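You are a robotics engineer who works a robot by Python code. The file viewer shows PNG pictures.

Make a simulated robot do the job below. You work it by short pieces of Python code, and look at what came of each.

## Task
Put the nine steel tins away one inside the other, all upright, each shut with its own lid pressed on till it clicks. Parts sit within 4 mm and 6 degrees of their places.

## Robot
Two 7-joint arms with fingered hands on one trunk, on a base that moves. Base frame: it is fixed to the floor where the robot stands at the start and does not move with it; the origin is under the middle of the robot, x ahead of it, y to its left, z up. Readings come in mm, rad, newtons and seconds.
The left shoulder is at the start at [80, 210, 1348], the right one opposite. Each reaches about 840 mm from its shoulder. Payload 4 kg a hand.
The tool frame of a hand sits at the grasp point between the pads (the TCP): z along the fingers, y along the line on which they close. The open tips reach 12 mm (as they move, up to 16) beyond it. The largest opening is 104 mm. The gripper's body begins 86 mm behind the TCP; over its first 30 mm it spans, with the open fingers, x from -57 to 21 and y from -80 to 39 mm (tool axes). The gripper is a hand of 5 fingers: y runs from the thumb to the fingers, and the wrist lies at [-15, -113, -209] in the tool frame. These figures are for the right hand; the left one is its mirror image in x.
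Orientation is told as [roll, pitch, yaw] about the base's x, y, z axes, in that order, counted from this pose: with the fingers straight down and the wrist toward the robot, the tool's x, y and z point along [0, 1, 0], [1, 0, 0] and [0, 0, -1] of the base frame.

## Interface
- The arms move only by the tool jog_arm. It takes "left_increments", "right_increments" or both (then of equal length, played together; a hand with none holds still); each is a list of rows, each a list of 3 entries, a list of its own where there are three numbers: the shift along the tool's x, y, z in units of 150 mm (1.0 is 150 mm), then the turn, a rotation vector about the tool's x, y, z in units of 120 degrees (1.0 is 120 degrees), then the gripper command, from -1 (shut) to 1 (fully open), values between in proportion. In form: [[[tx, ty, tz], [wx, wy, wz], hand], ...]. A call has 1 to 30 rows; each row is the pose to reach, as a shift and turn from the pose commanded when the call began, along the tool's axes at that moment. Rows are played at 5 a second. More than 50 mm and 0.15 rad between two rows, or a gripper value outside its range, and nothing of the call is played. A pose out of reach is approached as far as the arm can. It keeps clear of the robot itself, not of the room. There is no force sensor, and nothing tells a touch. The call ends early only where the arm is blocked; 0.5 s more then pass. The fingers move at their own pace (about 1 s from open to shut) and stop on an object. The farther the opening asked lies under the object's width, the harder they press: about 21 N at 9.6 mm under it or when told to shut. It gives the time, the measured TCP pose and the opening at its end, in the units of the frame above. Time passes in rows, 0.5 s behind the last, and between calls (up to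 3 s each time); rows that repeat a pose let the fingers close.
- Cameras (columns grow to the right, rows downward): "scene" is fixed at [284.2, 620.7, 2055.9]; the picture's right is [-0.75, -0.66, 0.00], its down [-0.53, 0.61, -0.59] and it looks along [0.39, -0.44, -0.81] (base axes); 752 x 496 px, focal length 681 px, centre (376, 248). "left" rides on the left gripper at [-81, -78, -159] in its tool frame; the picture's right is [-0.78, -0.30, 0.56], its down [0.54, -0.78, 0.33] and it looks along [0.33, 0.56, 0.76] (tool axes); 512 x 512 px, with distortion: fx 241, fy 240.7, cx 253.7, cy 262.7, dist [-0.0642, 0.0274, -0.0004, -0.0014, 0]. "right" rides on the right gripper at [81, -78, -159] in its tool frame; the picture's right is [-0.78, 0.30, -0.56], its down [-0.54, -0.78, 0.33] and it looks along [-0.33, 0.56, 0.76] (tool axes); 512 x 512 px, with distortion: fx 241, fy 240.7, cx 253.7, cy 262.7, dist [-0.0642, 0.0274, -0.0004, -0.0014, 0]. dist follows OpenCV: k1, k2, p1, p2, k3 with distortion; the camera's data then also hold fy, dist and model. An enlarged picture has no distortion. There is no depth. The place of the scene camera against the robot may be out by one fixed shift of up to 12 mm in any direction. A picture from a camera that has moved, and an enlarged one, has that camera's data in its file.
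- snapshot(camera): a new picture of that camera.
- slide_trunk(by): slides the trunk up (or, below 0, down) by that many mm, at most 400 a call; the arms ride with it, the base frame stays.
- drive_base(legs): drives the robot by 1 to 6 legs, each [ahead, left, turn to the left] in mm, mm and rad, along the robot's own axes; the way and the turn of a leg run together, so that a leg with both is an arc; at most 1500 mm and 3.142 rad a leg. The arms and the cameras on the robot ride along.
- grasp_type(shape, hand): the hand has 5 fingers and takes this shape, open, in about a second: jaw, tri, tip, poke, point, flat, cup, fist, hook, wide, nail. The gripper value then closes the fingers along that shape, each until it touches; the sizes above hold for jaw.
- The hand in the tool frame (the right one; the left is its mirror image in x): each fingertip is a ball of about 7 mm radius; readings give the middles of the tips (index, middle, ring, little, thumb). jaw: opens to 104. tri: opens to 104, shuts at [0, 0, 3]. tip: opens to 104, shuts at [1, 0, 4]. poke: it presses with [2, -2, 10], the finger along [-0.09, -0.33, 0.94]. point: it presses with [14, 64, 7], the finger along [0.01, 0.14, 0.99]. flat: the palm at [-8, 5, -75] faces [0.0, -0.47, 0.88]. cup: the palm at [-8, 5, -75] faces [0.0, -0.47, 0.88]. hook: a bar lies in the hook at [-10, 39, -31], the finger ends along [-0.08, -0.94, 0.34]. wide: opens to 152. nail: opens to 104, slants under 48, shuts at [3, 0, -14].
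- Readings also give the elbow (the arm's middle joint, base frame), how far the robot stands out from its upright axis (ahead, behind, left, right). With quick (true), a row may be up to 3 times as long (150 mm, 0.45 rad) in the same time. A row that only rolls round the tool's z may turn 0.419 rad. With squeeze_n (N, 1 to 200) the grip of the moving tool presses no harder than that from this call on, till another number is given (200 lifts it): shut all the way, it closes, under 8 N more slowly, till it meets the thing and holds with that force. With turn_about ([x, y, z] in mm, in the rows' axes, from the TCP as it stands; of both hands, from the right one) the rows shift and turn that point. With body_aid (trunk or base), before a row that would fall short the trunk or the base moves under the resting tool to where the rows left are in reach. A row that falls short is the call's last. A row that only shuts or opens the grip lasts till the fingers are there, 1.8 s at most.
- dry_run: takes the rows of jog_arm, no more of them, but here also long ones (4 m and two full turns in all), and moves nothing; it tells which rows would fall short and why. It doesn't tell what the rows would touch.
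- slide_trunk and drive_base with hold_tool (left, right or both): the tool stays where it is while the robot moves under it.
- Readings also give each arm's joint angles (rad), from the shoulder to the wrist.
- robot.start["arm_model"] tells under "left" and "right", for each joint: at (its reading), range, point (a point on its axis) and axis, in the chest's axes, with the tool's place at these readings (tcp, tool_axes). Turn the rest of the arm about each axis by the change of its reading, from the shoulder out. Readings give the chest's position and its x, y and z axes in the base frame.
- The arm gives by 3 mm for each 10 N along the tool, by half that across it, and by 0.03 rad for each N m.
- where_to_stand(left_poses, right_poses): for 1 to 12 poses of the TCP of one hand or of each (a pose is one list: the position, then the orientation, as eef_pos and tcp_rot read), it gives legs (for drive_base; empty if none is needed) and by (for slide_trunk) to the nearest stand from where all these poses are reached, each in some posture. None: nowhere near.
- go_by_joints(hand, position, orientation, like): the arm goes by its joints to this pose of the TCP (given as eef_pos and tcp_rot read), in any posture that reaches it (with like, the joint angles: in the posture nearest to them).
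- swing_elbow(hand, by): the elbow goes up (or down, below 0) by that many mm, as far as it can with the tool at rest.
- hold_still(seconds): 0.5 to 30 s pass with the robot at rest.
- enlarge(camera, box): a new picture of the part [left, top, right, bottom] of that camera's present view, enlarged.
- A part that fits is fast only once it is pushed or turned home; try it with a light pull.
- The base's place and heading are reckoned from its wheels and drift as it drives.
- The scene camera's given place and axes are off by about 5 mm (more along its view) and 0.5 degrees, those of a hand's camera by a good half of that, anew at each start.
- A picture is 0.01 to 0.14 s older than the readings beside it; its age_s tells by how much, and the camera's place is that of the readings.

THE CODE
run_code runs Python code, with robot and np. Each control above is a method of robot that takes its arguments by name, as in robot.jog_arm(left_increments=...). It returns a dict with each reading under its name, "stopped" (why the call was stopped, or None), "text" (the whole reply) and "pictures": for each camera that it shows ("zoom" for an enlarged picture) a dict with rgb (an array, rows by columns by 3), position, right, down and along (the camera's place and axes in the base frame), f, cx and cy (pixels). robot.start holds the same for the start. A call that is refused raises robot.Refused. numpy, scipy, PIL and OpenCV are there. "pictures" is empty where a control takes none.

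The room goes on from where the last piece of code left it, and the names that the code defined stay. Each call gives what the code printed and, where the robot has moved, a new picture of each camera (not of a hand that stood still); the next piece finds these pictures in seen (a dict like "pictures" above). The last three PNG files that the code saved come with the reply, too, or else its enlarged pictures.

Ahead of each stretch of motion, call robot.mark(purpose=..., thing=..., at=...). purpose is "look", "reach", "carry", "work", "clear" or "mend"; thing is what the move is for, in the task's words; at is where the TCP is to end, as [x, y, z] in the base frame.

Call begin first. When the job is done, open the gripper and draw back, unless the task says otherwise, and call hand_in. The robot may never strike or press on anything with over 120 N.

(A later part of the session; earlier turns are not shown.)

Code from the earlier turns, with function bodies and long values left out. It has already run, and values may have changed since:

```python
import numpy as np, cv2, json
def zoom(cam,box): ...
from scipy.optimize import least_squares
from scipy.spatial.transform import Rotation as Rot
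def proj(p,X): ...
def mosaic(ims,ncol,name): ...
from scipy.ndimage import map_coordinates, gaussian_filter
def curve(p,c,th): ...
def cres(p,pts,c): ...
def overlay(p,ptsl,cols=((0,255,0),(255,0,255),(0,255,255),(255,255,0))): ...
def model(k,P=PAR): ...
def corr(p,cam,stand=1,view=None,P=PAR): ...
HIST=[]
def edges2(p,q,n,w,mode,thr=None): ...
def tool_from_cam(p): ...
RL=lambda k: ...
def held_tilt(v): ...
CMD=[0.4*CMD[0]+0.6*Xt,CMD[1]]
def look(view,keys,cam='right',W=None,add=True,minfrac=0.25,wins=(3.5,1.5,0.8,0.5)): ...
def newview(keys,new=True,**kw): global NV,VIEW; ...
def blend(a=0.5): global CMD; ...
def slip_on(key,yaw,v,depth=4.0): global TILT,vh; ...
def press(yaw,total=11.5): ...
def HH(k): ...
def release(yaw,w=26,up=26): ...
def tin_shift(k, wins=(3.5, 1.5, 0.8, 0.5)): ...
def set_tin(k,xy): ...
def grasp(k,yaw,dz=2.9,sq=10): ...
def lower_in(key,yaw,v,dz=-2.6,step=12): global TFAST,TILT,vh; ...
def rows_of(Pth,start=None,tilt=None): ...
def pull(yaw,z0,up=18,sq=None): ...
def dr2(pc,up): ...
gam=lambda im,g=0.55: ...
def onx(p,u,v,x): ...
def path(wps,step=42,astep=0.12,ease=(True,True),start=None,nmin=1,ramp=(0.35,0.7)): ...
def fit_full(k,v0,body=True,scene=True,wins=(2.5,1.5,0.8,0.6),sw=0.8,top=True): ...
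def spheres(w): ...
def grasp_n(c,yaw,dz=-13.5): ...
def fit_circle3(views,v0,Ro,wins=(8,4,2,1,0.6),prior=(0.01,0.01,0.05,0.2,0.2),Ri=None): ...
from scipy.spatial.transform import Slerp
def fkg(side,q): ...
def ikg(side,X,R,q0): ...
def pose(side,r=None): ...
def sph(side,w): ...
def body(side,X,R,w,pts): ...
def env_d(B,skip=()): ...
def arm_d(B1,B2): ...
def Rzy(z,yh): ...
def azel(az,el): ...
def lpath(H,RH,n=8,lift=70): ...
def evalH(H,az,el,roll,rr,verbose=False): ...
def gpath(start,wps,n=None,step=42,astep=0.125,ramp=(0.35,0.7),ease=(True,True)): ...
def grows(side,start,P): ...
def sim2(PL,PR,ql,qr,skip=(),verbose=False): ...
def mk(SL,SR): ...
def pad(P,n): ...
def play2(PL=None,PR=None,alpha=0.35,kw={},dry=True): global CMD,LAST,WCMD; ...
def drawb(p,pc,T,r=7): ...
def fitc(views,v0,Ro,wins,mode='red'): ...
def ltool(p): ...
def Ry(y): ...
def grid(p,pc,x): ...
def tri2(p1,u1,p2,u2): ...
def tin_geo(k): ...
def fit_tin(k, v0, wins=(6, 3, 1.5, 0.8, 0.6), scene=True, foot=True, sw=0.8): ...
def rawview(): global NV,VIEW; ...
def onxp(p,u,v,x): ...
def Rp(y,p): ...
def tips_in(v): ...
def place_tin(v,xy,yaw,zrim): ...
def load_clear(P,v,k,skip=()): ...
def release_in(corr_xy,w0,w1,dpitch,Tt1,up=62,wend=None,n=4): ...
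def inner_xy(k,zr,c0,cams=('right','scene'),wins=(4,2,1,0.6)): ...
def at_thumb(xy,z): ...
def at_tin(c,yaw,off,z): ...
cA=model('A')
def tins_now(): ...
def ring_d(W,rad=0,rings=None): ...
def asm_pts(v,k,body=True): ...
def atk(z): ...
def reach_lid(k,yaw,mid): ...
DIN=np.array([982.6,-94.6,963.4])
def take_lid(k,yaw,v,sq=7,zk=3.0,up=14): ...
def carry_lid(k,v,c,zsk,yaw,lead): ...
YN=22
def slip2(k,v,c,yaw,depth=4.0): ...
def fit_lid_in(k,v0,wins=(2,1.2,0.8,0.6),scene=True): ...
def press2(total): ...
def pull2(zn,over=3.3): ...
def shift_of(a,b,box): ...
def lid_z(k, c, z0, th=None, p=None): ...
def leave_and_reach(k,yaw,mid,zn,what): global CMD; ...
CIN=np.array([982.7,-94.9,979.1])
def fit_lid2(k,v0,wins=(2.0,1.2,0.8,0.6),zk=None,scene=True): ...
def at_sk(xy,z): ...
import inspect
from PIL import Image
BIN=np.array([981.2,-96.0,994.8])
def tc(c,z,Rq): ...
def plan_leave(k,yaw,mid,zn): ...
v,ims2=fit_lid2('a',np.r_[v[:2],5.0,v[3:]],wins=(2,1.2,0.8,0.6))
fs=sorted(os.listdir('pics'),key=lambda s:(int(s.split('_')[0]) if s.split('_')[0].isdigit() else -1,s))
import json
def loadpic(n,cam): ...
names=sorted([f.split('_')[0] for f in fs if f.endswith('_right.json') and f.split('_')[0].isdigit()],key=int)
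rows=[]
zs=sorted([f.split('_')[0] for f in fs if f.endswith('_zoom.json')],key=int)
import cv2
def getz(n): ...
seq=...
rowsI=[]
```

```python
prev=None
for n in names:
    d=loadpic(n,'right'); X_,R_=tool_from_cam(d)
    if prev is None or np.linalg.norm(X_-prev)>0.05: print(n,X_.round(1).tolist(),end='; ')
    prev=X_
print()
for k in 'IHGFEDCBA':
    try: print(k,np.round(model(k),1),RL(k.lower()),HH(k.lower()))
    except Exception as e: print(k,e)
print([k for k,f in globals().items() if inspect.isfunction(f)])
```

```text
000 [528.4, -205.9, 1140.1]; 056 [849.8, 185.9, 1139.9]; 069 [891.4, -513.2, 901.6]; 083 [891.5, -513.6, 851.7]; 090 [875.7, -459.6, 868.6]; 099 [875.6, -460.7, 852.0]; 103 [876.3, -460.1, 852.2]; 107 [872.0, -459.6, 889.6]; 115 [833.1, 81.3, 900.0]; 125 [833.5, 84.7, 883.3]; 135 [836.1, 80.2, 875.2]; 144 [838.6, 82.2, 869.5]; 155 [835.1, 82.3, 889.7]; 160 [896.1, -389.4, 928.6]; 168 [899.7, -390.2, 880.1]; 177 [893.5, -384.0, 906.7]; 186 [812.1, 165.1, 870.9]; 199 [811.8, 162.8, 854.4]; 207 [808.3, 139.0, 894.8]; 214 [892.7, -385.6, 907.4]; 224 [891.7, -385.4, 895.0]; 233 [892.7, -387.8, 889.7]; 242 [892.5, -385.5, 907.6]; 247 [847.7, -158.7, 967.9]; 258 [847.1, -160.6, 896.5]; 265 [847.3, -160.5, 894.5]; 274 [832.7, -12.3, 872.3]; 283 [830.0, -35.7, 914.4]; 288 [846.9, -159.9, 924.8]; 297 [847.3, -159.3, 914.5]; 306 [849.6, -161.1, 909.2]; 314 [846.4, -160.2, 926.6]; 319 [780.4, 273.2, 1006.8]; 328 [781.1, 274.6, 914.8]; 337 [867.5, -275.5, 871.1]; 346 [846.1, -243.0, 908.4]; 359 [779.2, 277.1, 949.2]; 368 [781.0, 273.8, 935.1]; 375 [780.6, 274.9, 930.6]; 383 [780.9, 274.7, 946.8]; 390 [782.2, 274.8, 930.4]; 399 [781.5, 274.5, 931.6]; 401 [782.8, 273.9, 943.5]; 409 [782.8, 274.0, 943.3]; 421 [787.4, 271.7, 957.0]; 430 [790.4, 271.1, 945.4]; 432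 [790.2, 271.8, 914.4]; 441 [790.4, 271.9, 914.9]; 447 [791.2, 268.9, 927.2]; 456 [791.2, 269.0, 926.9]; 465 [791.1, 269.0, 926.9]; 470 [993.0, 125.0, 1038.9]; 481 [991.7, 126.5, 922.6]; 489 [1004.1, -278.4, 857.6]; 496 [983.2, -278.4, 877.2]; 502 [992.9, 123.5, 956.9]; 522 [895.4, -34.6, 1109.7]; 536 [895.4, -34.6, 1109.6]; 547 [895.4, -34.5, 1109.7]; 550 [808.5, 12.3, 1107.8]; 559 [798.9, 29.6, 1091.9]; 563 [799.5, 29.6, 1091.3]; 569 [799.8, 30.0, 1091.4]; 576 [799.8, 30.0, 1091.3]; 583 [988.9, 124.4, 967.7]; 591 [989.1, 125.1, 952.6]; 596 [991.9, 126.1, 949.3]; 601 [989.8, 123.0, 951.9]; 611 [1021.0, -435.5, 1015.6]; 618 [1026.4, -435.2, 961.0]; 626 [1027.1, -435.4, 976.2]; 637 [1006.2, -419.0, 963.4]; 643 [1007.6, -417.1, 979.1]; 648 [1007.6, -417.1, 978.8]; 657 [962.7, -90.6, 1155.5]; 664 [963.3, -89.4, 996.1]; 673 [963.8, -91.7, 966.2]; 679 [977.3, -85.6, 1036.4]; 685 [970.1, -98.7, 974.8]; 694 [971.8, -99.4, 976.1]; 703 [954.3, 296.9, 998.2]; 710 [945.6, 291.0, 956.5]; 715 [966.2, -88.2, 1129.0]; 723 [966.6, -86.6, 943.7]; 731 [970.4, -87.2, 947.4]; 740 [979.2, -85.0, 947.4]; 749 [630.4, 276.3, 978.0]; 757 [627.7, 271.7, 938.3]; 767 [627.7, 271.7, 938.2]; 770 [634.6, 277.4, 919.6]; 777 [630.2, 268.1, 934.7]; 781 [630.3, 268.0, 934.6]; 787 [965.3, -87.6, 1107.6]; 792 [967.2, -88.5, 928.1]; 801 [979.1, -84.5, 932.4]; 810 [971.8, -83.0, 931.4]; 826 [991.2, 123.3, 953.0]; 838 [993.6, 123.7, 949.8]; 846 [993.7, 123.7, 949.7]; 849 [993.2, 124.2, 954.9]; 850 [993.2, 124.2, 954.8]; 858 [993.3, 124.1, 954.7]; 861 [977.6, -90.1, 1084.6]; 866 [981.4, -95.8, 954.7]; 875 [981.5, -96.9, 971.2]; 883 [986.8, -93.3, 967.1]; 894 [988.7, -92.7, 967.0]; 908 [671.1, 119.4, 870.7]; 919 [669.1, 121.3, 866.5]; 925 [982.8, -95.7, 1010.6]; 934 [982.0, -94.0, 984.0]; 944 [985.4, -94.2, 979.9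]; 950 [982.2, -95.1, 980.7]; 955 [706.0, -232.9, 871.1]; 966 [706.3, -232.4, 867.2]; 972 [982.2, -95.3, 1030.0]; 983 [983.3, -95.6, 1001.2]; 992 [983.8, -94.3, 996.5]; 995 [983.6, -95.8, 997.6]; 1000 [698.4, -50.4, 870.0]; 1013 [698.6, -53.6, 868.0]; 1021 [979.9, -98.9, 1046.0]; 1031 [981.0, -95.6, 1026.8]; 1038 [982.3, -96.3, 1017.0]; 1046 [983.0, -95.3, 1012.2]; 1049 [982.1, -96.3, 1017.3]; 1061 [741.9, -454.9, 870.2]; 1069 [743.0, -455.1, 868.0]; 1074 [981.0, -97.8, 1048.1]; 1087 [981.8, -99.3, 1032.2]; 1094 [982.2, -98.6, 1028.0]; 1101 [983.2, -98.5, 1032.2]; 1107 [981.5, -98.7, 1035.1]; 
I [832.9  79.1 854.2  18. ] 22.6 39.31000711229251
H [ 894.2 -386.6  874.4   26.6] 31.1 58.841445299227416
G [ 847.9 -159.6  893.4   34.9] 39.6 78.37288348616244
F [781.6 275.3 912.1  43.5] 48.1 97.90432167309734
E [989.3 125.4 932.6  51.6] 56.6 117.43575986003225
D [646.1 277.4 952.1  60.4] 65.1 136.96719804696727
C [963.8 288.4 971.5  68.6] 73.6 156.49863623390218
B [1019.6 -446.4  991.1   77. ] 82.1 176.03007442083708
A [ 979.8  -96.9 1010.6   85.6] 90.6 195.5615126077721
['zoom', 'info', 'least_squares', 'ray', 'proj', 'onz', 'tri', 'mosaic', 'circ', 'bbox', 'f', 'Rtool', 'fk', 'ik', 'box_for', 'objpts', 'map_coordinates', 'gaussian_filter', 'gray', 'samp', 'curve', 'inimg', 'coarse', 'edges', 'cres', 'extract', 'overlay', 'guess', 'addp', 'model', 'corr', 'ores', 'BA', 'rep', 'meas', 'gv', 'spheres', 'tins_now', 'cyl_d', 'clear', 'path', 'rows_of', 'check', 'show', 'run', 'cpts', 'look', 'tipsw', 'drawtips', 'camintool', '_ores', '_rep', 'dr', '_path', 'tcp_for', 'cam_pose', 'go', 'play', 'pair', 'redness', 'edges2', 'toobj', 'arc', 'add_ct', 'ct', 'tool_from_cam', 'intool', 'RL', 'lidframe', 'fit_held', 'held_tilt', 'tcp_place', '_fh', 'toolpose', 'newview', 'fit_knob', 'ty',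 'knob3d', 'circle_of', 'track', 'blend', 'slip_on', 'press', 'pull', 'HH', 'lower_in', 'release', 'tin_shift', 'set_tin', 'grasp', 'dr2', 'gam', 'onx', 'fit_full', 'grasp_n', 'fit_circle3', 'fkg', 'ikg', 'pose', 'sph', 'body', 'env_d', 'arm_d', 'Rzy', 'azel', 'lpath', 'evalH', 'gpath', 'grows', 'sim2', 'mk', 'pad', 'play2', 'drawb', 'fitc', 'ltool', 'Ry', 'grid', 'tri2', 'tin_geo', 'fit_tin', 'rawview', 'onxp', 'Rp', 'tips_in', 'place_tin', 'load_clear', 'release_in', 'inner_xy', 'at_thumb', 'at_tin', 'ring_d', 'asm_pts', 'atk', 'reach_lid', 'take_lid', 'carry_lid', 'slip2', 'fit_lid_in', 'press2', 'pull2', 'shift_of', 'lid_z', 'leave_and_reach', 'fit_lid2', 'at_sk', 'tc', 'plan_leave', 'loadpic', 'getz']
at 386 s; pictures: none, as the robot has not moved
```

```python
def track2(a,b,box,mask=None):
    x0,y0,x1,y1=box; A_=cv2.GaussianBlur(cv2.cvtColor(a,cv2.COLOR_RGB2GRAY).astype(np.float32),(0,0),0.8); B_=cv2.GaussianBlur(cv2.cvtColor(b,cv2.COLOR_RGB2GRAY).astype(np.float32),(0,0),0.8)
    T=A_[y0:y1,x0:x1]; m=22; ya=max(0,y0-m); S=B_[ya:y1+m,x0-m:x1+m]
    c=cv2.matchTemplate(S,T,cv2.TM_CCOEFF_NORMED); j,i=np.unravel_index(c.argmax(),c.shape); d0=np.array([i-m,j+ya-y0],float)
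    yy,xx=np.mgrid[y0:y1,x0:x1]
    def f(d):
        v=map_coordinates(B_,[yy+d[1],xx+d[0]],order=1); return (v*d[2]+d[3]-T).ravel()
    s=least_squares(f,[*(d0+0.01),1,0],loss='soft_l1',f_scale=3); return s.x[:2]
# features in the slip picture of each lid (x in the 512-wide crop)
FE={'d':dict(palmL=(128,130,160,190),plate=(207,55,250,92),box=(315,135,392,220),idx1=(136,258,164,284),idx2=(166,306,192,332),thumb=(279,304,310,328),tipI=(192,328,222,350),knob=(232,338,260,360)),
'c':dict(palmL=(122,98,154,158),plate=(203,25,246,62),box=(308,88,385,174),idx1=(134,227,162,253),idx2=(164,276,190,302),thumb=(277,270,308,294),tipI=(192,298,222,320),knob=(232,306,260,330)),
'b':dict(palmL=(123,76,155,136),plate=(204,10,247,46),box=(310,104,388,190),idx1=(138,203,166,229),idx2=(168,250,194,276),thumb=(281,246,312,270),tipI=(196,272,226,294),knob=(236,278,264,302)),
'a':dict(palmL=(146,24,178,84),plate=(200,40,260,90),box=(362,42,442,132),idx1=(144,159,172,185),idx2=(170,207,196,233),thumb=(294,210,325,234),tipI=(198,234,228,256),knob=(238,248,266,272))}
for k,L in seq.items():
    I0=getz(L[0])[0][:,120:632]; print('lid',k)
    for n in L[1:]:
        I1=getz(n)[0][:,120:632]; out={}
        for nm,bx in FE[k].items():
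            if n in ('959','1006','1062') and nm!='knob': continue
            out[nm]=track2(I0,I1,bx).round(1).tolist()
        out['ref']=track2(I0,I1,(24,330,110,430)).round(1).tolist() if k!='a' else track2(I0,I1,(24,420,70,470)).round(1).tolist()
        print('  ',n,out)
```

```text
lid d
   943 {'palmL': [-0.9, 7.5], 'plate': [0.9, 9.1], 'box': [3.5, 12.3], 'idx1': [-2.0, 7.3], 'idx2': [-1.9, 6.9], 'thumb': [-1.6, 8.7], 'tipI': [-1.0, 6.4], 'knob': [-1.1, 5.8], 'ref': [-0.0, 0.0]}
   949 {'palmL': [-0.3, 5.5], 'plate': [-0.9, 5.2], 'box': [-1.0, 3.0], 'idx1': [0.8, 5.8], 'idx2': [0.0, 5.7], 'thumb': [-0.8, 5.7], 'tipI': [-0.1, 6.0], 'knob': [-0.0, 6.1], 'ref': [0.0, 0.0]}
   959 {'knob': [-1.2, 4.7], 'ref': [-0.9, -1.0]}
lid c
   991 {'palmL': [-0.9, 9.2], 'plate': [1.0, 11.8], 'box': [4.4, 19.1], 'idx1': [-2.1, 8.1], 'idx2': [-1.9, 7.5], 'thumb': [-1.2, 9.8], 'tipI': [-1.2, 6.7], 'knob': [-0.9, 6.3], 'ref': [-1.0, -1.0]}
   994 {'palmL': [0.1, 4.2], 'plate': [0.0, 4.9], 'box': [-0.2, 5.9], 'idx1': [0.0, 4.0], 'idx2': [-0.1, 4.0], 'thumb': [-1.1, 4.0], 'tipI': [-1.0, 4.1], 'knob': [0.0, 5.1], 'ref': [-0.2, -0.1]}
   1006 {'knob': [-1.8, 3.6], 'ref': [-1.0, -1.0]}
lid b
   1045 {'palmL': [-1.0, 9.0], 'plate': [0.1, 10.8], 'box': [2.1, 15.2], 'idx1': [-3.0, 7.8], 'idx2': [-2.1, 7.6], 'thumb': [-0.9, 9.9], 'tipI': [-1.0, 6.9], 'knob': [-1.9, 6.0], 'ref': [-0.0, 0.0]}
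   1048 {'palmL': [-2.7, 0.5], 'plate': [-2.6, 1.1], 'box': [-2.5, 1.2], 'idx1': [-2.0, 1.0], 'idx2': [-1.4, 0.8], 'thumb': [-3.9, 1.4], 'tipI': [-1.0, 1.0], 'knob': [-1.0, 5.6], 'ref': [-0.1, 0.0]}
   1062 {'knob': [-1.4, 4.3], 'ref': [-1.0, -1.0]}
lid a
   1093 {'palmL': [2.0, 11.6], 'plate': [0.0, 12.9], 'box': [3.0, 16.5], 'idx1': [1.1, 8.8], 'idx2': [0.0, 8.4], 'thumb': [1.2, 11.1], 'tipI': [0.0, 8.1], 'knob': [0.2, 4.7], 'ref': [0.0, -0.1]}
   1100 {'palmL': [-0.8, 4.2], 'plate': [-1.0, 4.1], 'box': [-1.1, 4.1], 'idx1': [-0.5, 2.6], 'idx2': [-1.0, 2.1], 'thumb': [-0.6, 4.3], 'tipI': [-0.8, 2.1], 'knob': [-0.9, 3.2], 'ref': [0.0, 0.0]}
   1106 {'palmL': [-0.2, 0.0], 'plate': [0.0, 0.0], 'box': [-0.0, 0.3], 'idx1': [-0.9, -1.9], 'idx2': [-0.9, -1.8], 'thumb': [-2.6, 0.2], 'tipI': [-0.7, -1.4], 'knob': [-0.1, 0.9], 'ref': [0.0, 0.0]}
at 386 s; pictures: none, as the robot has not moved
```

```python
def track3(a,b,box,sg=1.6):
    x0,y0,x1,y1=box; g=lambda im:cv2.GaussianBlur(cv2.cvtColor(im,cv2.COLOR_RGB2GRAY).astype(np.float32),(0,0),sg)
    A_,B_=g(a),g(b); T=A_[y0:y1,x0:x1]; d0=track2(a,b,box); yy,xx=np.mgrid[y0:y1,x0:x1]
    from scipy.ndimage import spline_filter
    Bs=spline_filter(B_,3)
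    f=lambda d:(map_coordinates(Bs,[yy+d[1],xx+d[0]],order=3,prefilter=False)*d[2]+d[3]-T).ravel()
    return least_squares(f,[*d0,1,0],loss='soft_l1',f_scale=3).x[:2]
Iref=getz('1062')[0]
REF=[(128,230,175,330),(585,150,625,300),(590,330,640,420),(125,300,160,360),(560,90,700,200)]
for k,L in (('d',['935','940','943','949','959']),('c',['989','991','994','1006','1008']),('b',['1043','1045','1048','1062'])):
    for n in L:
        if n=='935': continue
        I1=getz(n)[0]
        print(k,n,[track3(Iref,I1,b).round(2).tolist() for b in [(130,250,150,330),(140,370,230,430),(330,435,430,470),(540,330,620,420),(640,30,740,100)]])
```

```text
d 940 [[0.28, 0.57], [30.16, 17.41], [-22.66, -12.35], [-48.68, 40.07], [12.0, 112.89]]
d 943 [[0.22, 0.65], [32.41, 17.81], [-32.39, -2.58], [-48.29, 42.1], [27.0, 25.71]]
d 949 [[0.39, 0.77], [31.6, 17.25], [-29.05, -2.0], [-47.27, 42.33], [5.16, -23.97]]
d 959 [[0.66, 0.85], [19.11, 12.8], [0.28, 0.85], [-45.88, 39.79], [0.02, 0.01]]
c 989 [[0.29, 0.68], [0.77, 0.9], [3.7, 0.62], [-25.71, 15.93], [-57.37, 54.29]]
c 991 [[-0.16, 0.57], [0.32, 0.6], [2.75, 0.57], [-26.74, 21.31], [32.94, 33.02]]
c 994 [[-0.1, 0.12], [0.33, 0.15], [2.9, 0.06], [-26.64, 20.53], [-59.99, 56.74]]
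c 1006 [[0.13, 0.16], [0.3, 0.09], [1.11, 0.16], [-26.23, 20.34], [-0.12, 0.08]]
c 1008 [[0.14, 0.18], [0.31, 0.09], [1.12, 0.16], [-26.23, 20.33], [-0.06, 0.04]]
b 1043 [[-0.08, -0.28], [0.24, -0.36], [0.63, -0.04], [0.15, -3.23], [5.61, 21.16]]
b 1045 [[-0.1, 0.07], [0.16, -0.22], [1.45, -0.08], [0.26, -0.5], [-23.91, 17.07]]
b 1048 [[-0.17, -0.07], [0.14, -0.37], [1.57, -0.19], [0.37, -0.45], [-75.72, 71.63]]
b 1062 [[-0.0, -0.0], [0.0, 0.0], [0.0, 0.0], [0.0, 0.0], [0.0, -0.0]]
at 386 s; pictures: none, as the robot has not moved
```

```python
def lid_fit(k,c,z0,n,arcs=((-86,-45),(42,70)),p=None):
    p=p or loadpic(n,'zoom'); pc=corr(p,'scene'); a0=np.arctan2(pc['position'][1]-c[1],pc['position'][0]-c[0])+np.pi
    v=np.array([c[0],c[1],z0-12.4]); s=pc['f']/np.linalg.norm(pc['position']-v); c=np.array(c[:2]); vd=(v-pc['position'])[:2]; vd/=np.linalg.norm(vd); side=np.array([-vd[1],vd[0]]); x=np.zeros(2)
    cc=lambda x:(*(c+side*x[0]),z0-12.4+x[1],RL(k))
    for wm in (3.5,1.5,0.8):
        pts=np.concatenate([edges2(pc,*curve(pc,cc(x),a0-np.radians(np.linspace(a,b,50))),max(2.5,wm*s),'any') for a,b in arcs]); x=least_squares(lambda x:cres(pc,pts,cc(x))/s,x,loss='cauchy',f_scale=0.15).x
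    e=cres(pc,pts,cc(x))/s
    return round(x[1],2),round(x[0],2),int((np.abs(e)<0.35).sum()),overlay(pc,[pts[np.abs(e)<0.35]])[:,120:632]
ims=[]
for k,c,z0,L in (('d',DIN,DIN[2]+14.3,['940','943','949','959']),('c',CIN,993.4,['989','991','994','1006']),('b',BIN,1009.1,['1043','1045','1048','1062']),('a',cA,1024.8,['1091','1093','1100','1106'])):
    res=[lid_fit(k,c,z0+(3 if i==0 else 0),n) for i,n in enumerate(L)]
    print(k,np.round(c[:3],1),[(round(r[0]+(3 if i==0 else 0),2),r[1],r[2]) for i,r in enumerate(res)]); ims.append(res[2][3])
mosaic(ims,2,'q1.png')
```

```text
d [982.6 -94.6 963.4] [(np.float64(1.5), np.float64(0.93), 84), (np.float64(-1.01), np.float64(0.43), 80), (np.float64(-1.02), np.float64(0.4), 85), (np.float64(-1.03), np.float64(0.42), 84)]
c [982.7 -94.9 979.1] [(np.float64(3.31), np.float64(-0.35), 88), (np.float64(-0.59), np.float64(0.28), 82), (np.float64(-0.03), np.float64(0.17), 80), (np.float64(-0.07), np.float64(0.19), 81)]
b [981.2 -96.  994.8] [(np.float64(2.16), np.float64(0.02), 95), (np.float64(-0.29), np.float64(-0.13), 85), (np.float64(-0.56), np.float64(0.23), 97), (np.float64(-0.52), np.float64(0.24), 95)]
a [ 980.2  -97.  1010.5] [(np.float64(2.94), np.float64(-0.5), 79), (np.float64(0.45), np.float64(0.19), 79), (np.float64(0.98), np.float64(0.3), 85), (np.float64(3.43), np.float64(0.55), 57)]
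at 386 s; pictures: q1.png
```

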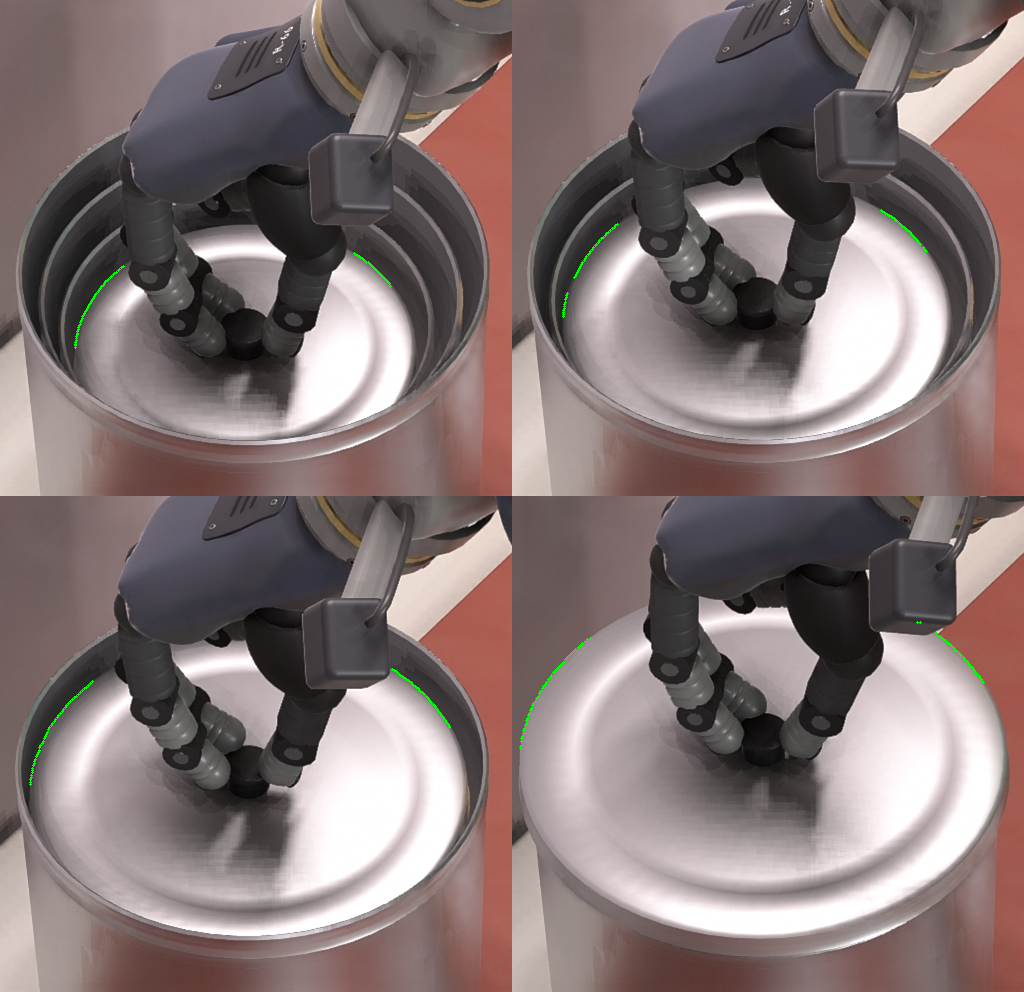

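```python
def ring_fit(c,r,z,n,arcs,wins=(1.5,0.8,0.6),mode='any'):
    p=loadpic(n,'zoom'); pc=corr(p,'scene'); a0=np.arctan2(pc['position'][1]-c[1],pc['position'][0]-c[0])+np.pi
    v=np.array([c[0],c[1],z]); s=pc['f']/np.linalg.norm(pc['position']-v); c=np.array(c[:2]); vd=(v-pc['position'])[:2]; vd/=np.linalg.norm(vd); side=np.array([-vd[1],vd[0]]); x=np.zeros(2)
    cc=lambda x:(*(c+side*x[0]),z+x[1],r)
    for wm in wins:
        pts=np.concatenate([edges2(pc,*curve(pc,cc(x),a0-np.radians(np.linspace(a,b,50))),max(2.5,wm*s),mode) for a,b in arcs]); x=least_squares(lambda x:cres(pc,pts,cc(x))/s,x,loss='cauchy',f_scale=0.15).x
    e=cres(pc,pts,cc(x))/s
    return (float(round(x[1],2)),float(round(x[0],2)),int((np.abs(e)<0.35).sum())),overlay(pc,[pts[np.abs(e)<0.35]])[:,120:632]
arcs=((-86,-48),(48,80)); ims=[]
for n in ['940','943','949','959','989','991','994','1006']:
    rb,im=ring_fit(BIN,77.0,994.8,n,arcs); ra,im2=ring_fit(cA,85.55,1010.5,n,arcs)
    rc=ring_fit(CIN,68.7,979.1,n,arcs)[0] if int(n)<960 else None
    print(n,'A',ra,'B',rb,'C',rc)
    if n in ('991','994'): ims+=[im,im2]
for n in ['1043','1045','1048','1062']: print(n,'A',ring_fit(cA,85.55,1010.5,n,arcs)[0])
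mosaic(ims,2,'q2.png')
```

```text
940 A (-0.01, -0.16, 100) B (1.49, 0.81, 76) C (1.55, 0.89, 77)
943 A (-0.02, -0.15, 100) B (1.49, 0.82, 73) C (1.62, 0.96, 73)
949 A (0.0, -0.16, 100) B (1.67, 0.73, 64) C (1.77, 0.93, 74)
959 A (-0.03, -0.14, 100) B (1.31, 0.92, 78) C (1.62, 0.99, 79)
989 A (0.01, -0.11, 100) B (-0.48, -0.2, 100) C None
991 A (0.09, 0.03, 100) B (-0.11, 0.2, 100) C None
994 A (0.3, 0.02, 100) B (0.28, 0.19, 100) C None
1006 A (0.28, 0.04, 100) B (0.25, 0.2, 100) C None
1043 A (0.23, 0.06, 100)
1045 A (0.22, 0.09, 100)
1048 A (0.27, 0.09, 100)
1062 A (0.26, 0.09, 100)
at 386 s; pictures: q2.png
```

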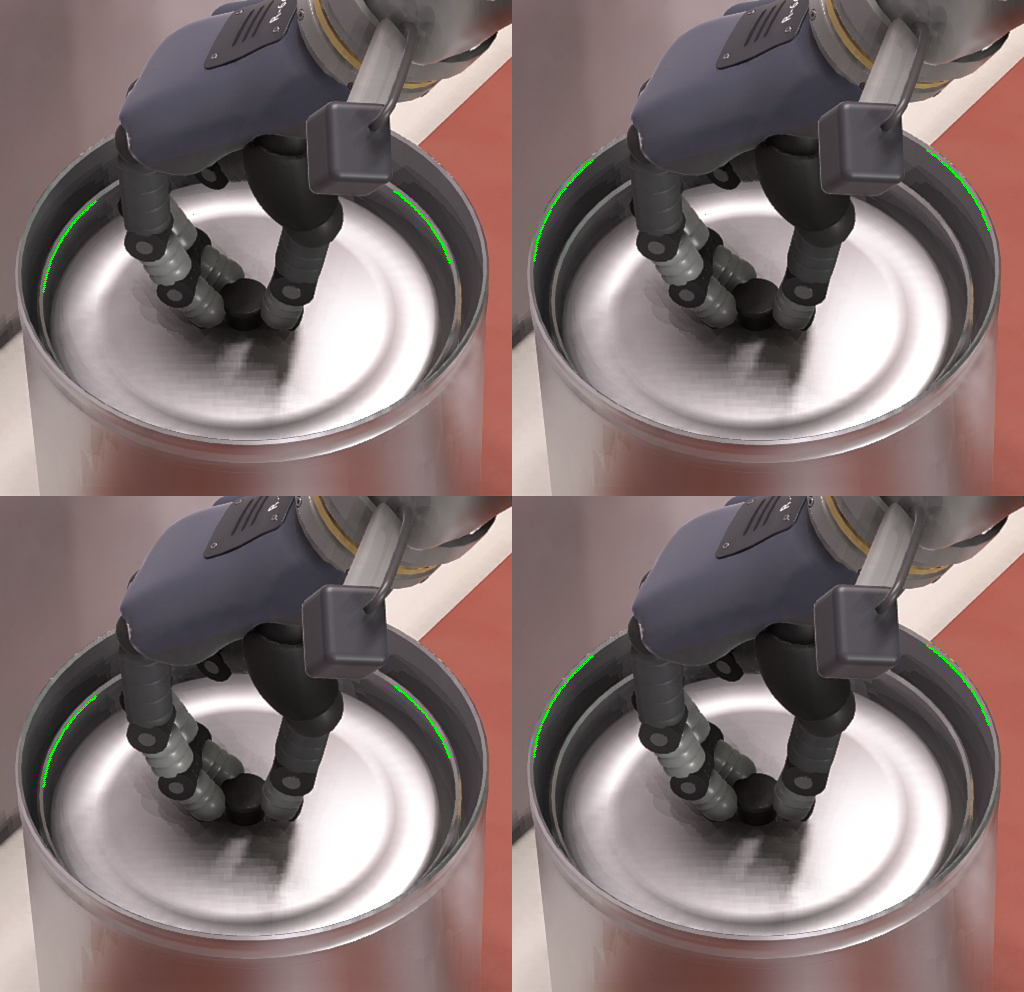

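```python
def knob_crop(n,c,z):
    p=loadpic(n,'zoom'); pc=corr(p,'scene'); u=proj(pc,np.array([[c[0],c[1],z]]))[0]; s=pc['f']/np.linalg.norm(pc['position']-[c[0],c[1],z]); k=8/s
    M=np.array([[k,0,150-k*u[0]],[0,k,120-k*u[1]]]); im=cv2.warpAffine(p['rgb'],M,(300,320),flags=cv2.INTER_CUBIC)
    return (255*(im/255.)**0.55).astype(np.uint8)
vd=np.array([0.696,-0.718]); sd=np.array([0.718,0.696])
def sh(c,dz,ds): return np.array(c[:2])+vd*dz*0.93+sd*ds
cs=[('d press','943',DIN[:2],977.7),('c press','991',sh(CIN,0.6,0.5),993.4),('b press','1045',sh(BIN,0.25,0.2),1009.1),('a press','1093',sh(cA,0.27,0.09),1024.8),
    ('d after','959',DIN[:2],977.7),('c after','1006',sh(CIN,1.15,0.5),993.4),('b after','1062',sh(BIN,0.25,0.2),1009.1),('a pull1','1100',sh(cA,0.27,0.09),1024.8)]
ims=[]
for nm,n,c,z in cs:
    im=knob_crop(n,c,z).copy(); 
    g=cv2.GaussianBlur(cv2.cvtColor(im,cv2.COLOR_RGB2GRAY).astype(np.float32),(0,0),2)[:,138:162].mean(1); dg=np.gradient(g)
    top=40+np.argmin(dg[40:100]); bot=185+np.argmax(dg[185:260])
    print(nm,'top edge',top,'bottom edge',bot)
    for y in (65,215): im[y,::4]=(0,255,0)
    im[::4,150]=(0,255,0); cv2.putText(im,nm,(5,310),0,0.7,(255,0,0),2); ims.append(im)
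Image.fromarray(np.vstack([np.hstack(ims[:4]),np.hstack(ims[4:])])).save('q3.png')
```

```text
d press top edge 64 bottom edge 222
c press top edge 65 bottom edge 224
b press top edge 63 bottom edge 223
a press top edge 60 bottom edge 220
d after top edge 63 bottom edge 224
c after top edge 65 bottom edge 224
b after top edge 63 bottom edge 223
a pull1 top edge 58 bottom edge 217
at 386 s; pictures: q3.png
```

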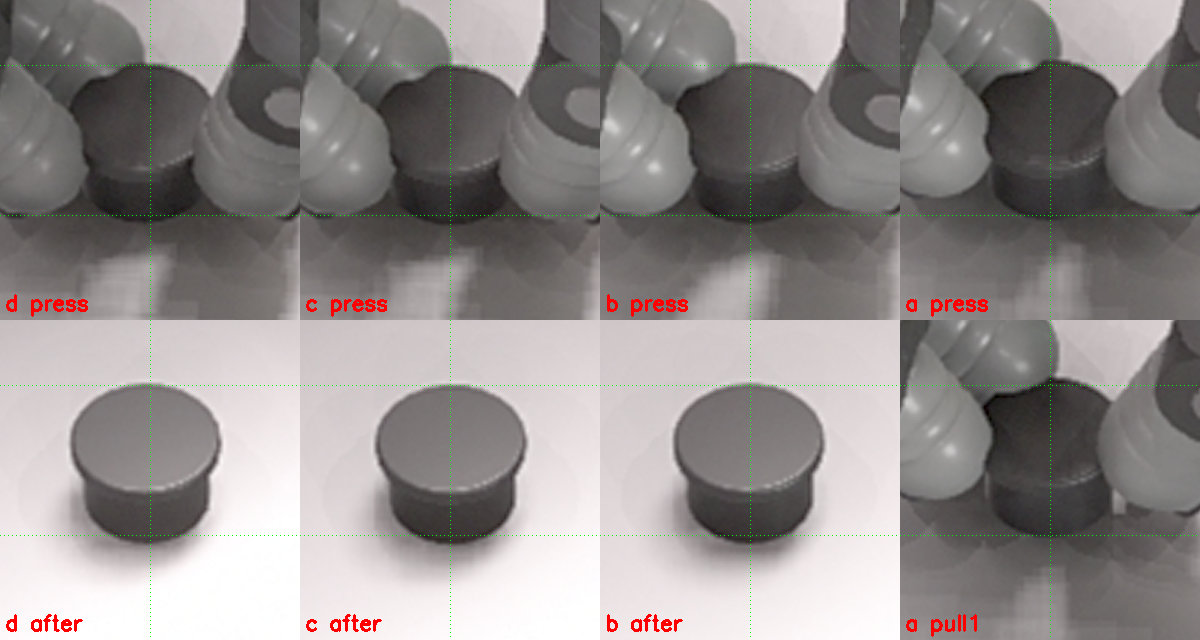

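```python
X,R=CMD
r=play2(None,[(X+[0,0,dz],R,0) for dz in (1.5,4.2,7,8.5)],alpha=0)
```

```text
t 387.0 stop None chest [320.6, -8.7, 1349.7]
right [ 982.5  -99.1 1042. ] err [ 1.6 -1.  -0.3] [-0.0056  0.0028 -0.003 ] w 10.3 tips [[7.8, 12.0, 3.8], [-8.4, 9.9, 3.6], [-25.1, -3.9, -65.1], [-36.3, -4.5, -70.3], [-0.1, -14.4, 3.1]] q [0.501, 0.518, 0.457, 1.66, 0.148, -1.583, -0.581] elbow [641.9, -76.1, 1078.8]
at 387 s; pictures: scene, right
```

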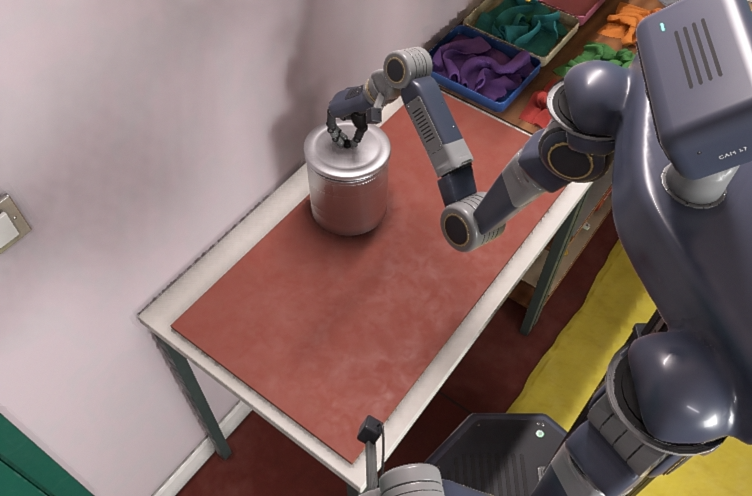

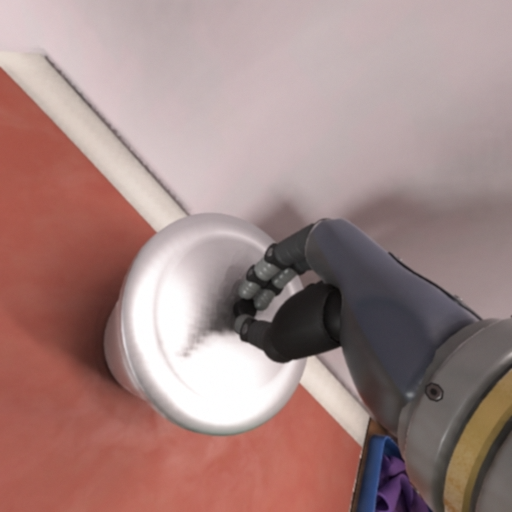

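```python
rawview()
v,ims2=fit_lid2('a',np.r_[v[:2],5.0,np.radians(-3),np.radians(2)],wins=(6,4,2,1.2,0.8,0.6))
v,ims2=fit_lid2('a',v,wins=(2,1.2,0.8,0.6))
Image.fromarray(np.hstack([np.asarray(Image.fromarray(np.asarray(i)).resize((600,600))) for i in ims2])).save('lb.png')
```

```text
tool [ 981.4  -99.3 1042.1] read [982.5, -99.1, 1042.0] cmd [ 980.9  -98.1 1042.3]
  inliers ['45/50', '47/49']
  inliers ['16/20']
  inliers ['40/51', '39/53', '12/15']
knob top in tool [ 1.5  -0.12  5.22] tilt deg [0.55 3.91] scene shift [-0.7  0.1  1.6] | world skirt [ 980.1  -96.5 1015.5] axis deg [ 1.6 -3.8]
  inliers ['44/49', '43/48']
  inliers ['17/20']
  inliers ['40/50', '42/49', '12/14']
knob top in tool [ 1.46 -0.1   5.19] tilt deg [0.59 3.91] scene shift [-0.7  0.1  1.6] | world skirt [ 980.2  -96.5 1015.5] axis deg [ 1.6 -3.8]
at 387 s; pictures: lb.png
```

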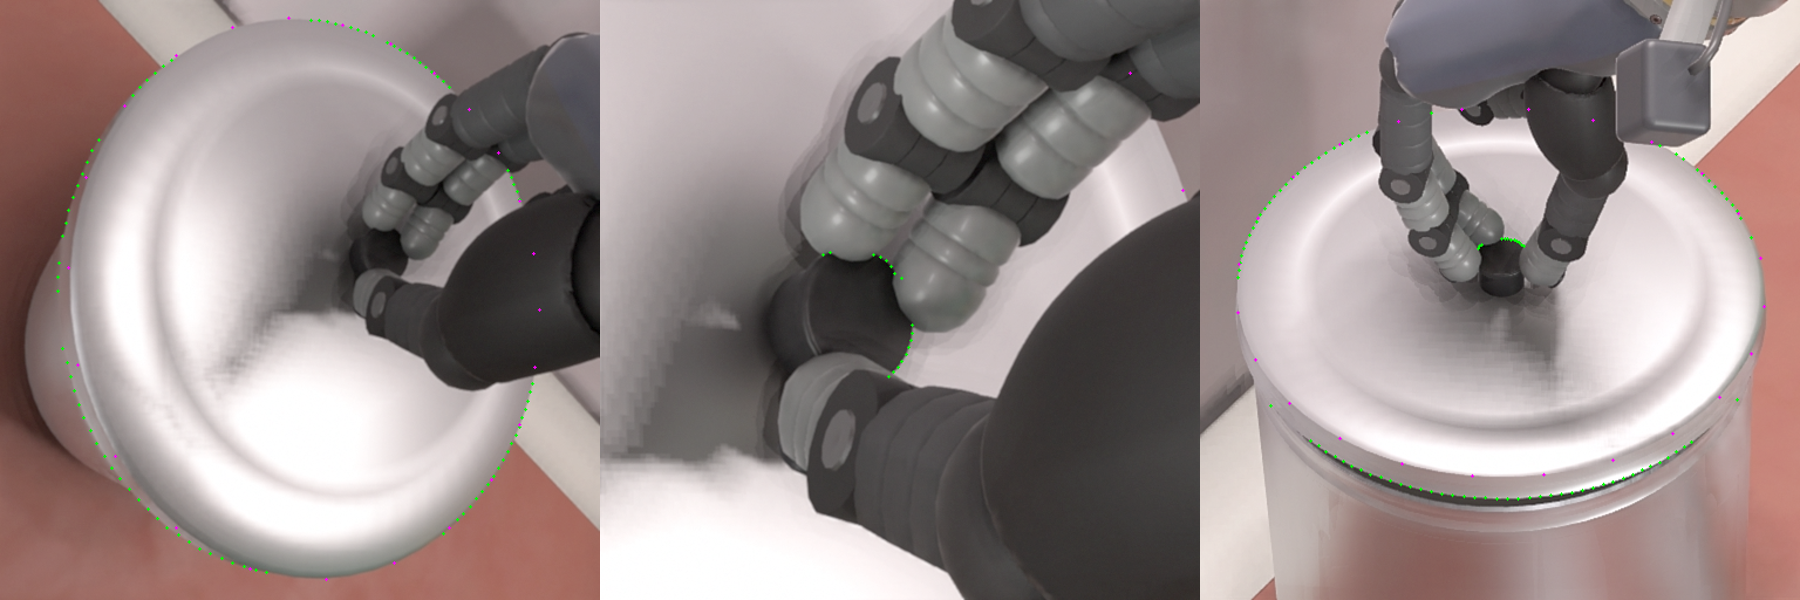

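```python
va=v.copy(); va[4]=np.radians(3.0); va[0]=1.45
X,R=CMD; Rc=Ry(YN)@held_tilt(va); RM=Slerp([0,1],Rot.from_matrix([R,Rc]))
cN=np.array([980.4,-97.1])
t=np.array([cN[0],cN[1],cA[2]+21.5])-Rc@va[:3]; print(X,t)
P=[(np.r_[(X*(1-a)+t*a)[:2],t[2]+z],RM(a).as_matrix(),0) for z,a in ((5.5,0.45),(5.2,0.9),(3.5,1),(1.0,1),(-1.4,1),(-4,1))]
r=play2(None,P,alpha=0)
```

```text
[ 980.89945468  -98.07770141 1042.3       ] [ 980.88406344  -98.17329819 1037.25291047]
t 388.5 stop None chest [320.1, -8.2, 1349.7]
right [ 981.1  -99.1 1032.3] err [ 0.2 -0.9 -1. ] [-0.0001  0.0013 -0.0002] w 10.3 tips [[8.3, 12.7, 3.7], [-8.4, 9.9, 3.6], [-25.1, -3.9, -65.1], [-36.3, -4.5, -70.3], [-0.1, -14.4, 3.1]] q [0.483, 0.482, 0.438, 1.67, 0.119, -1.527, -0.585] elbow [631.4, -76.8, 1076.4]
at 389 s; pictures: scene, right
```

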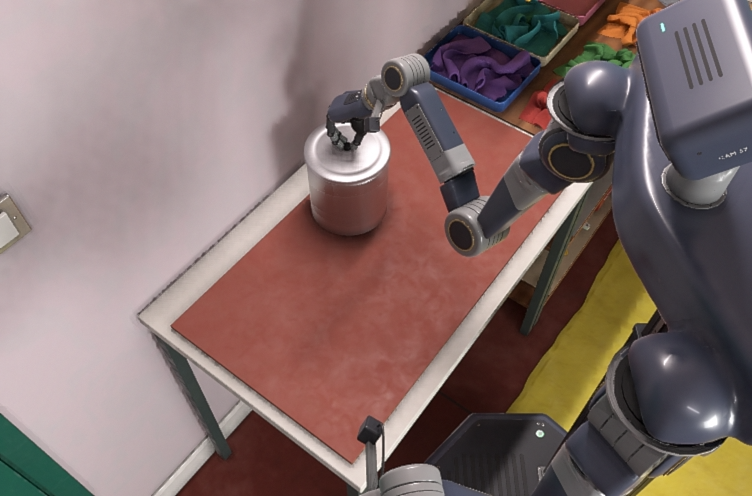

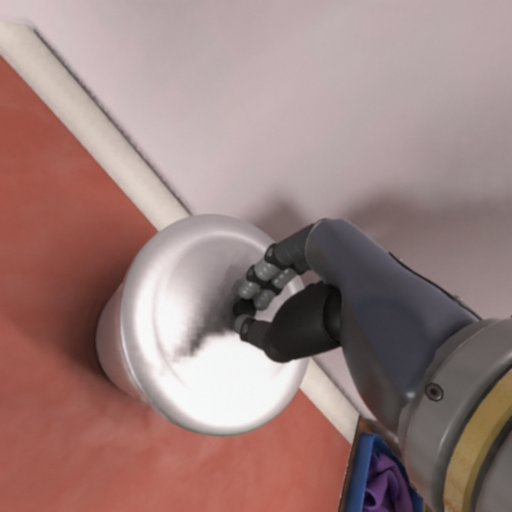

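```python
rawview()
v,ims2=fit_lid2('a',va,wins=(2,1.2,0.8,0.6))
p=zoom('scene',[300,104,396,192]); print(lid_fit('a',cA,1027.8,None,p=p)[:3])
Image.fromarray(np.hstack([np.asarray(Image.fromarray(np.asarray(i)).resize((600,600))) for i in [ims2[0],ims2[2]]])).save('lb.png')
```

```text
tool [ 981.6  -98.4 1032.5] read [981.1, -99.1, 1032.3] cmd [ 980.9  -98.2 1033.3]
  inliers ['34/51', '41/51']
  inliers ['15/19']
  inliers ['31/45', '36/46', '12/17']
knob top in tool [ 2.09 -0.25  5.12] tilt deg [0.72 1.84] scene shift [-0.9  0.1 -0.1] | world skirt [ 980.9  -97.2 1005.8] axis deg [-0.2  1. ]
(np.float64(1.49), np.float64(-0.36), 66)
at 389 s; pictures: lb.png
```

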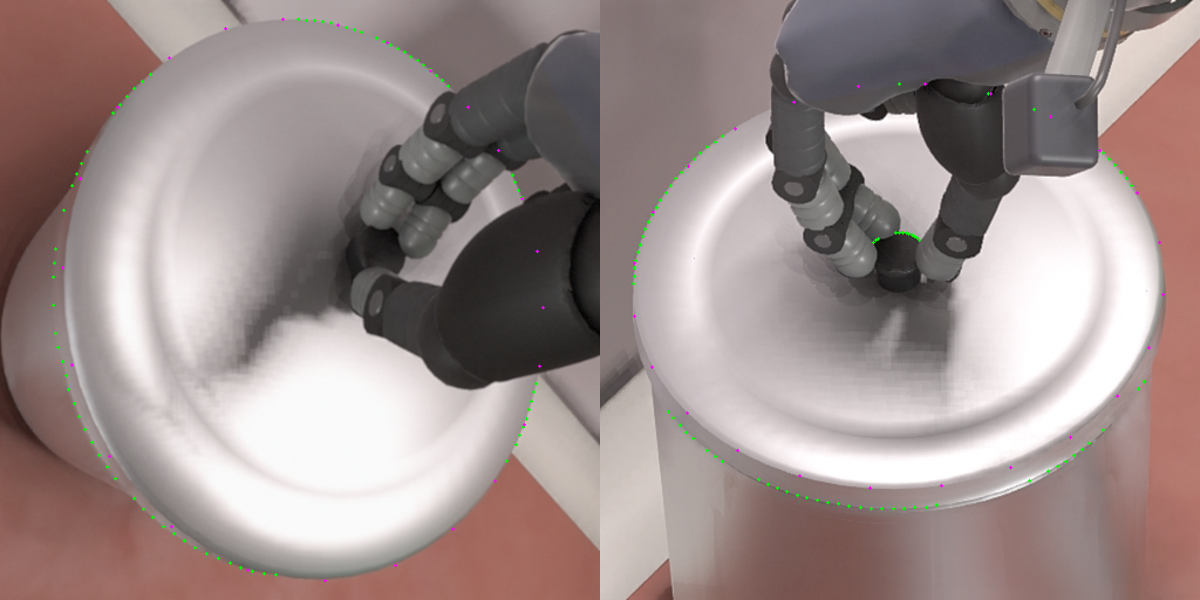

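```python
def chk(tag=''):
    p=zoom('scene',[300,104,396,192]); r_=lid_fit('a',cA,1024.8,None,p=p)
    pc=corr(p,'scene'); c=sh(cA,0.27,0.09); u=proj(pc,np.array([[c[0],c[1],1024.8]]))[0]; s=pc['f']/np.linalg.norm(pc['position']-[c[0],c[1],1024.8]); k=8/s
    im=cv2.warpAffine(p['rgb'],np.array([[k,0,150-k*u[0]],[0,k,120-k*u[1]]]),(300,320),flags=cv2.INTER_CUBIC); im=(255*(im/255.)**0.55).astype(np.uint8)
    g=cv2.GaussianBlur(cv2.cvtColor(im,cv2.COLOR_RGB2GRAY).astype(np.float32),(0,0),2)[:,138:162].mean(1); dg=np.gradient(g)
    print(tag,'edge dz, side',r_[:3],'knob edges',30+np.argmin(dg[30:100]),185+np.argmax(dg[185:260]))
    Image.fromarray(np.hstack([r_[3],cv2.resize(im,(465,496))])).save('lb.png')
r=press2(18.3); chk('press')
```

```text
t 390.7 stop None chest [319.2, -7.2, 1351.3]
right [ 981.4  -98.2 1026.4] err [ 0.5 -0.  11.4] [ 0.0059 -0.0136 -0.0032] w 13.0 tips [[8.4, 12.6, 3.5], [-8.8, 9.0, 3.1], [-25.1, -3.9, -65.1], [-36.3, -4.5, -70.3], [0.5, -15.3, 2.0]] q [0.482, 0.464, 0.442, 1.658, 0.131, -1.489, -0.586] elbow [627.3, -73.8, 1071.9]
press edge dz, side (np.float64(-0.3), np.float64(0.31), 70) knob edges 65 224
at 391 s; pictures: scene, right, lb.png
```

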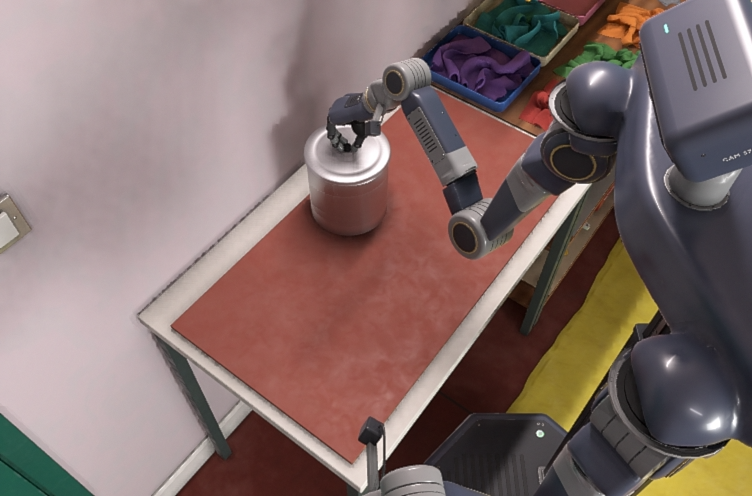

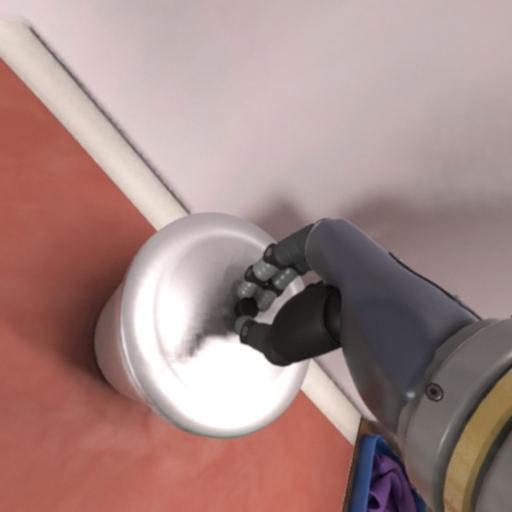

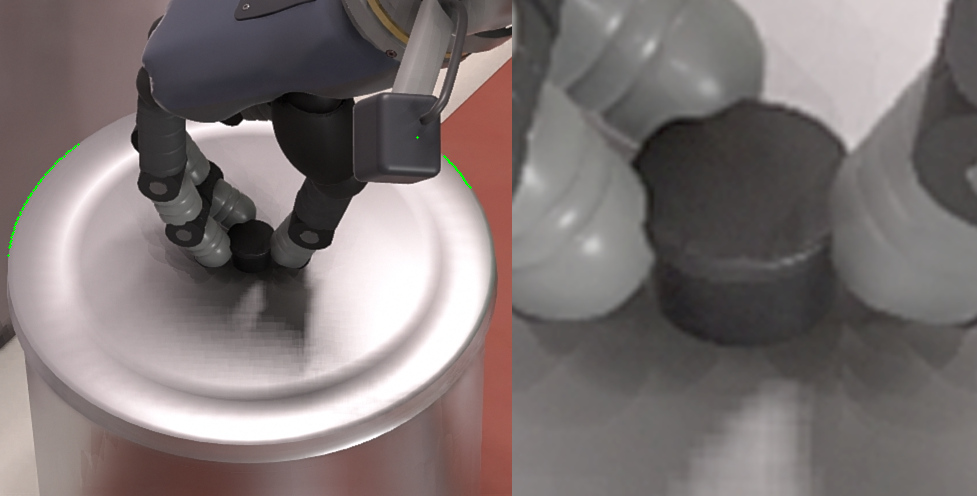

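```python
X,R=CMD
r=play2(None,[(np.array([X[0],X[1],z]),R,0) for z in (1020.5,1026,1030,1032.5,1034.2)],alpha=0,dry=False); chk('pull')
```

```text
t 392.2 stop None chest [321.7, -6.9, 1350.3]
right [ 981.6  -99.9 1034.3] err [ 0.7 -1.7  0.1] [ 0.0003  0.0003 -0.0022] w 9.8 tips [[8.4, 8.7, 3.3], [-8.9, 7.9, 3.0], [-24.6, -5.9, -65.1], [-37.0, -6.5, -69.6], [0.3, -8.5, 1.3]] q [0.485, 0.483, 0.435, 1.672, 0.117, -1.532, -0.581] elbow [631.5, -76.3, 1071.6]
pull edge dz, side (np.float64(-0.28), np.float64(0.3), 75) knob edges 65 223
at 392 s; pictures: scene, right, lb.png
```

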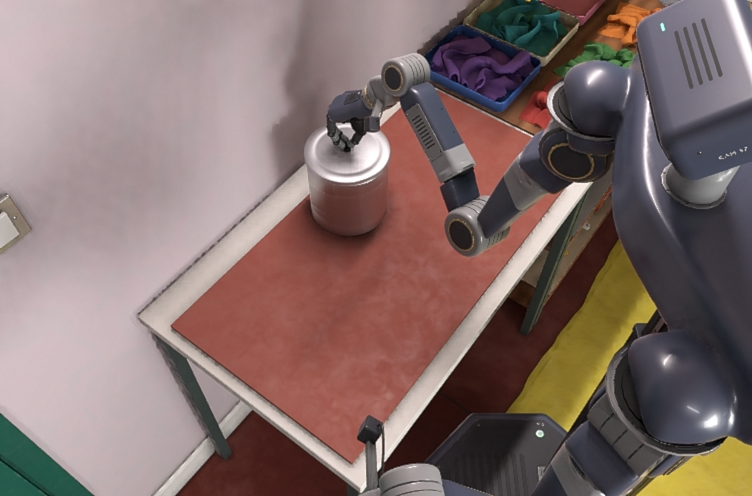

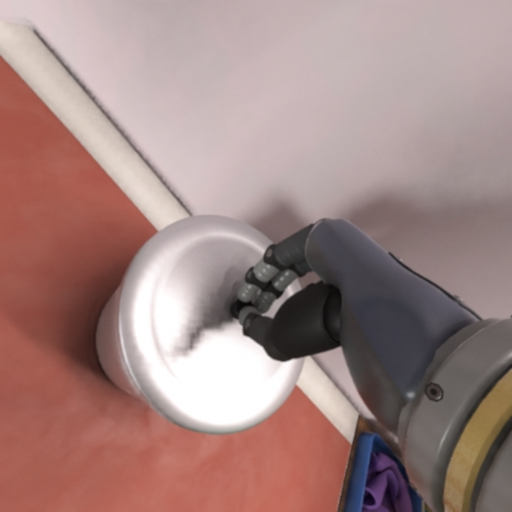

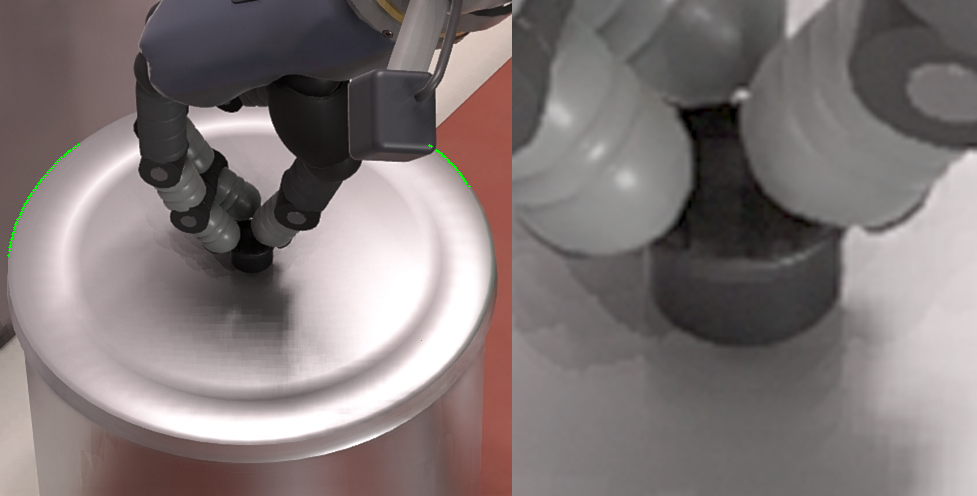

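```python
X,R=CMD; XE_=np.array([790.,-150.,1085.])
robot.mark(purpose='clear',thing='shut tin 9 (the largest)',at=[float(a) for a in XE_])
RM=Slerp([0,1],Rot.from_matrix([R,Ry(YN)]))
P=gpath((X,R,0),[(X+[-1,0,12],RM(0.2).as_matrix(),22),(X+[-22,-6,38],RM(0.6).as_matrix(),55),(X+[-90,-25,52],RM(0.9).as_matrix(),90),(XE_,Ry(YN),104)],step=36,ramp=(0.25,0.6))
print([(p[0].round(0).tolist(),round(p[2])) for p in P])
r=play2(None,P,alpha=0); chk('final')
```

```text
[([980.0, -98.0, 1043.0], 16), ([973.0, -100.0, 1061.0], 40), ([946.0, -108.0, 1077.0], 66), ([914.0, -117.0, 1084.0], 82), ([882.0, -126.0, 1086.0], 92), ([850.0, -134.0, 1086.0], 98), ([817.0, -143.0, 1086.0], 104), ([798.0, -148.0, 1085.0], 104), ([790.0, -150.0, 1085.0], 104)]
t 394.5 stop None chest [320.5, -7.7, 1349.3]
right [ 789.9 -150.4 1084.7] err [-0.1 -0.4 -0.3] [-0.0039 -0.0037 -0.003 ] w 96.5 tips [[9.2, 59.2, 2.6], [-9.4, 59.2, 4.3], [-25.1, -7.3, -55.0], [-36.0, -7.4, -62.3], [0.2, -59.2, 1.8]] q [0.625, 0.169, 0.635, 2.325, 0.447, -2.002, -0.649] elbow [545.5, -97.2, 1049.9]
final edge dz, side (np.float64(-0.19), np.float64(0.25), 76) knob edges 63 223
at 395 s; pictures: scene, right, lb.png
```

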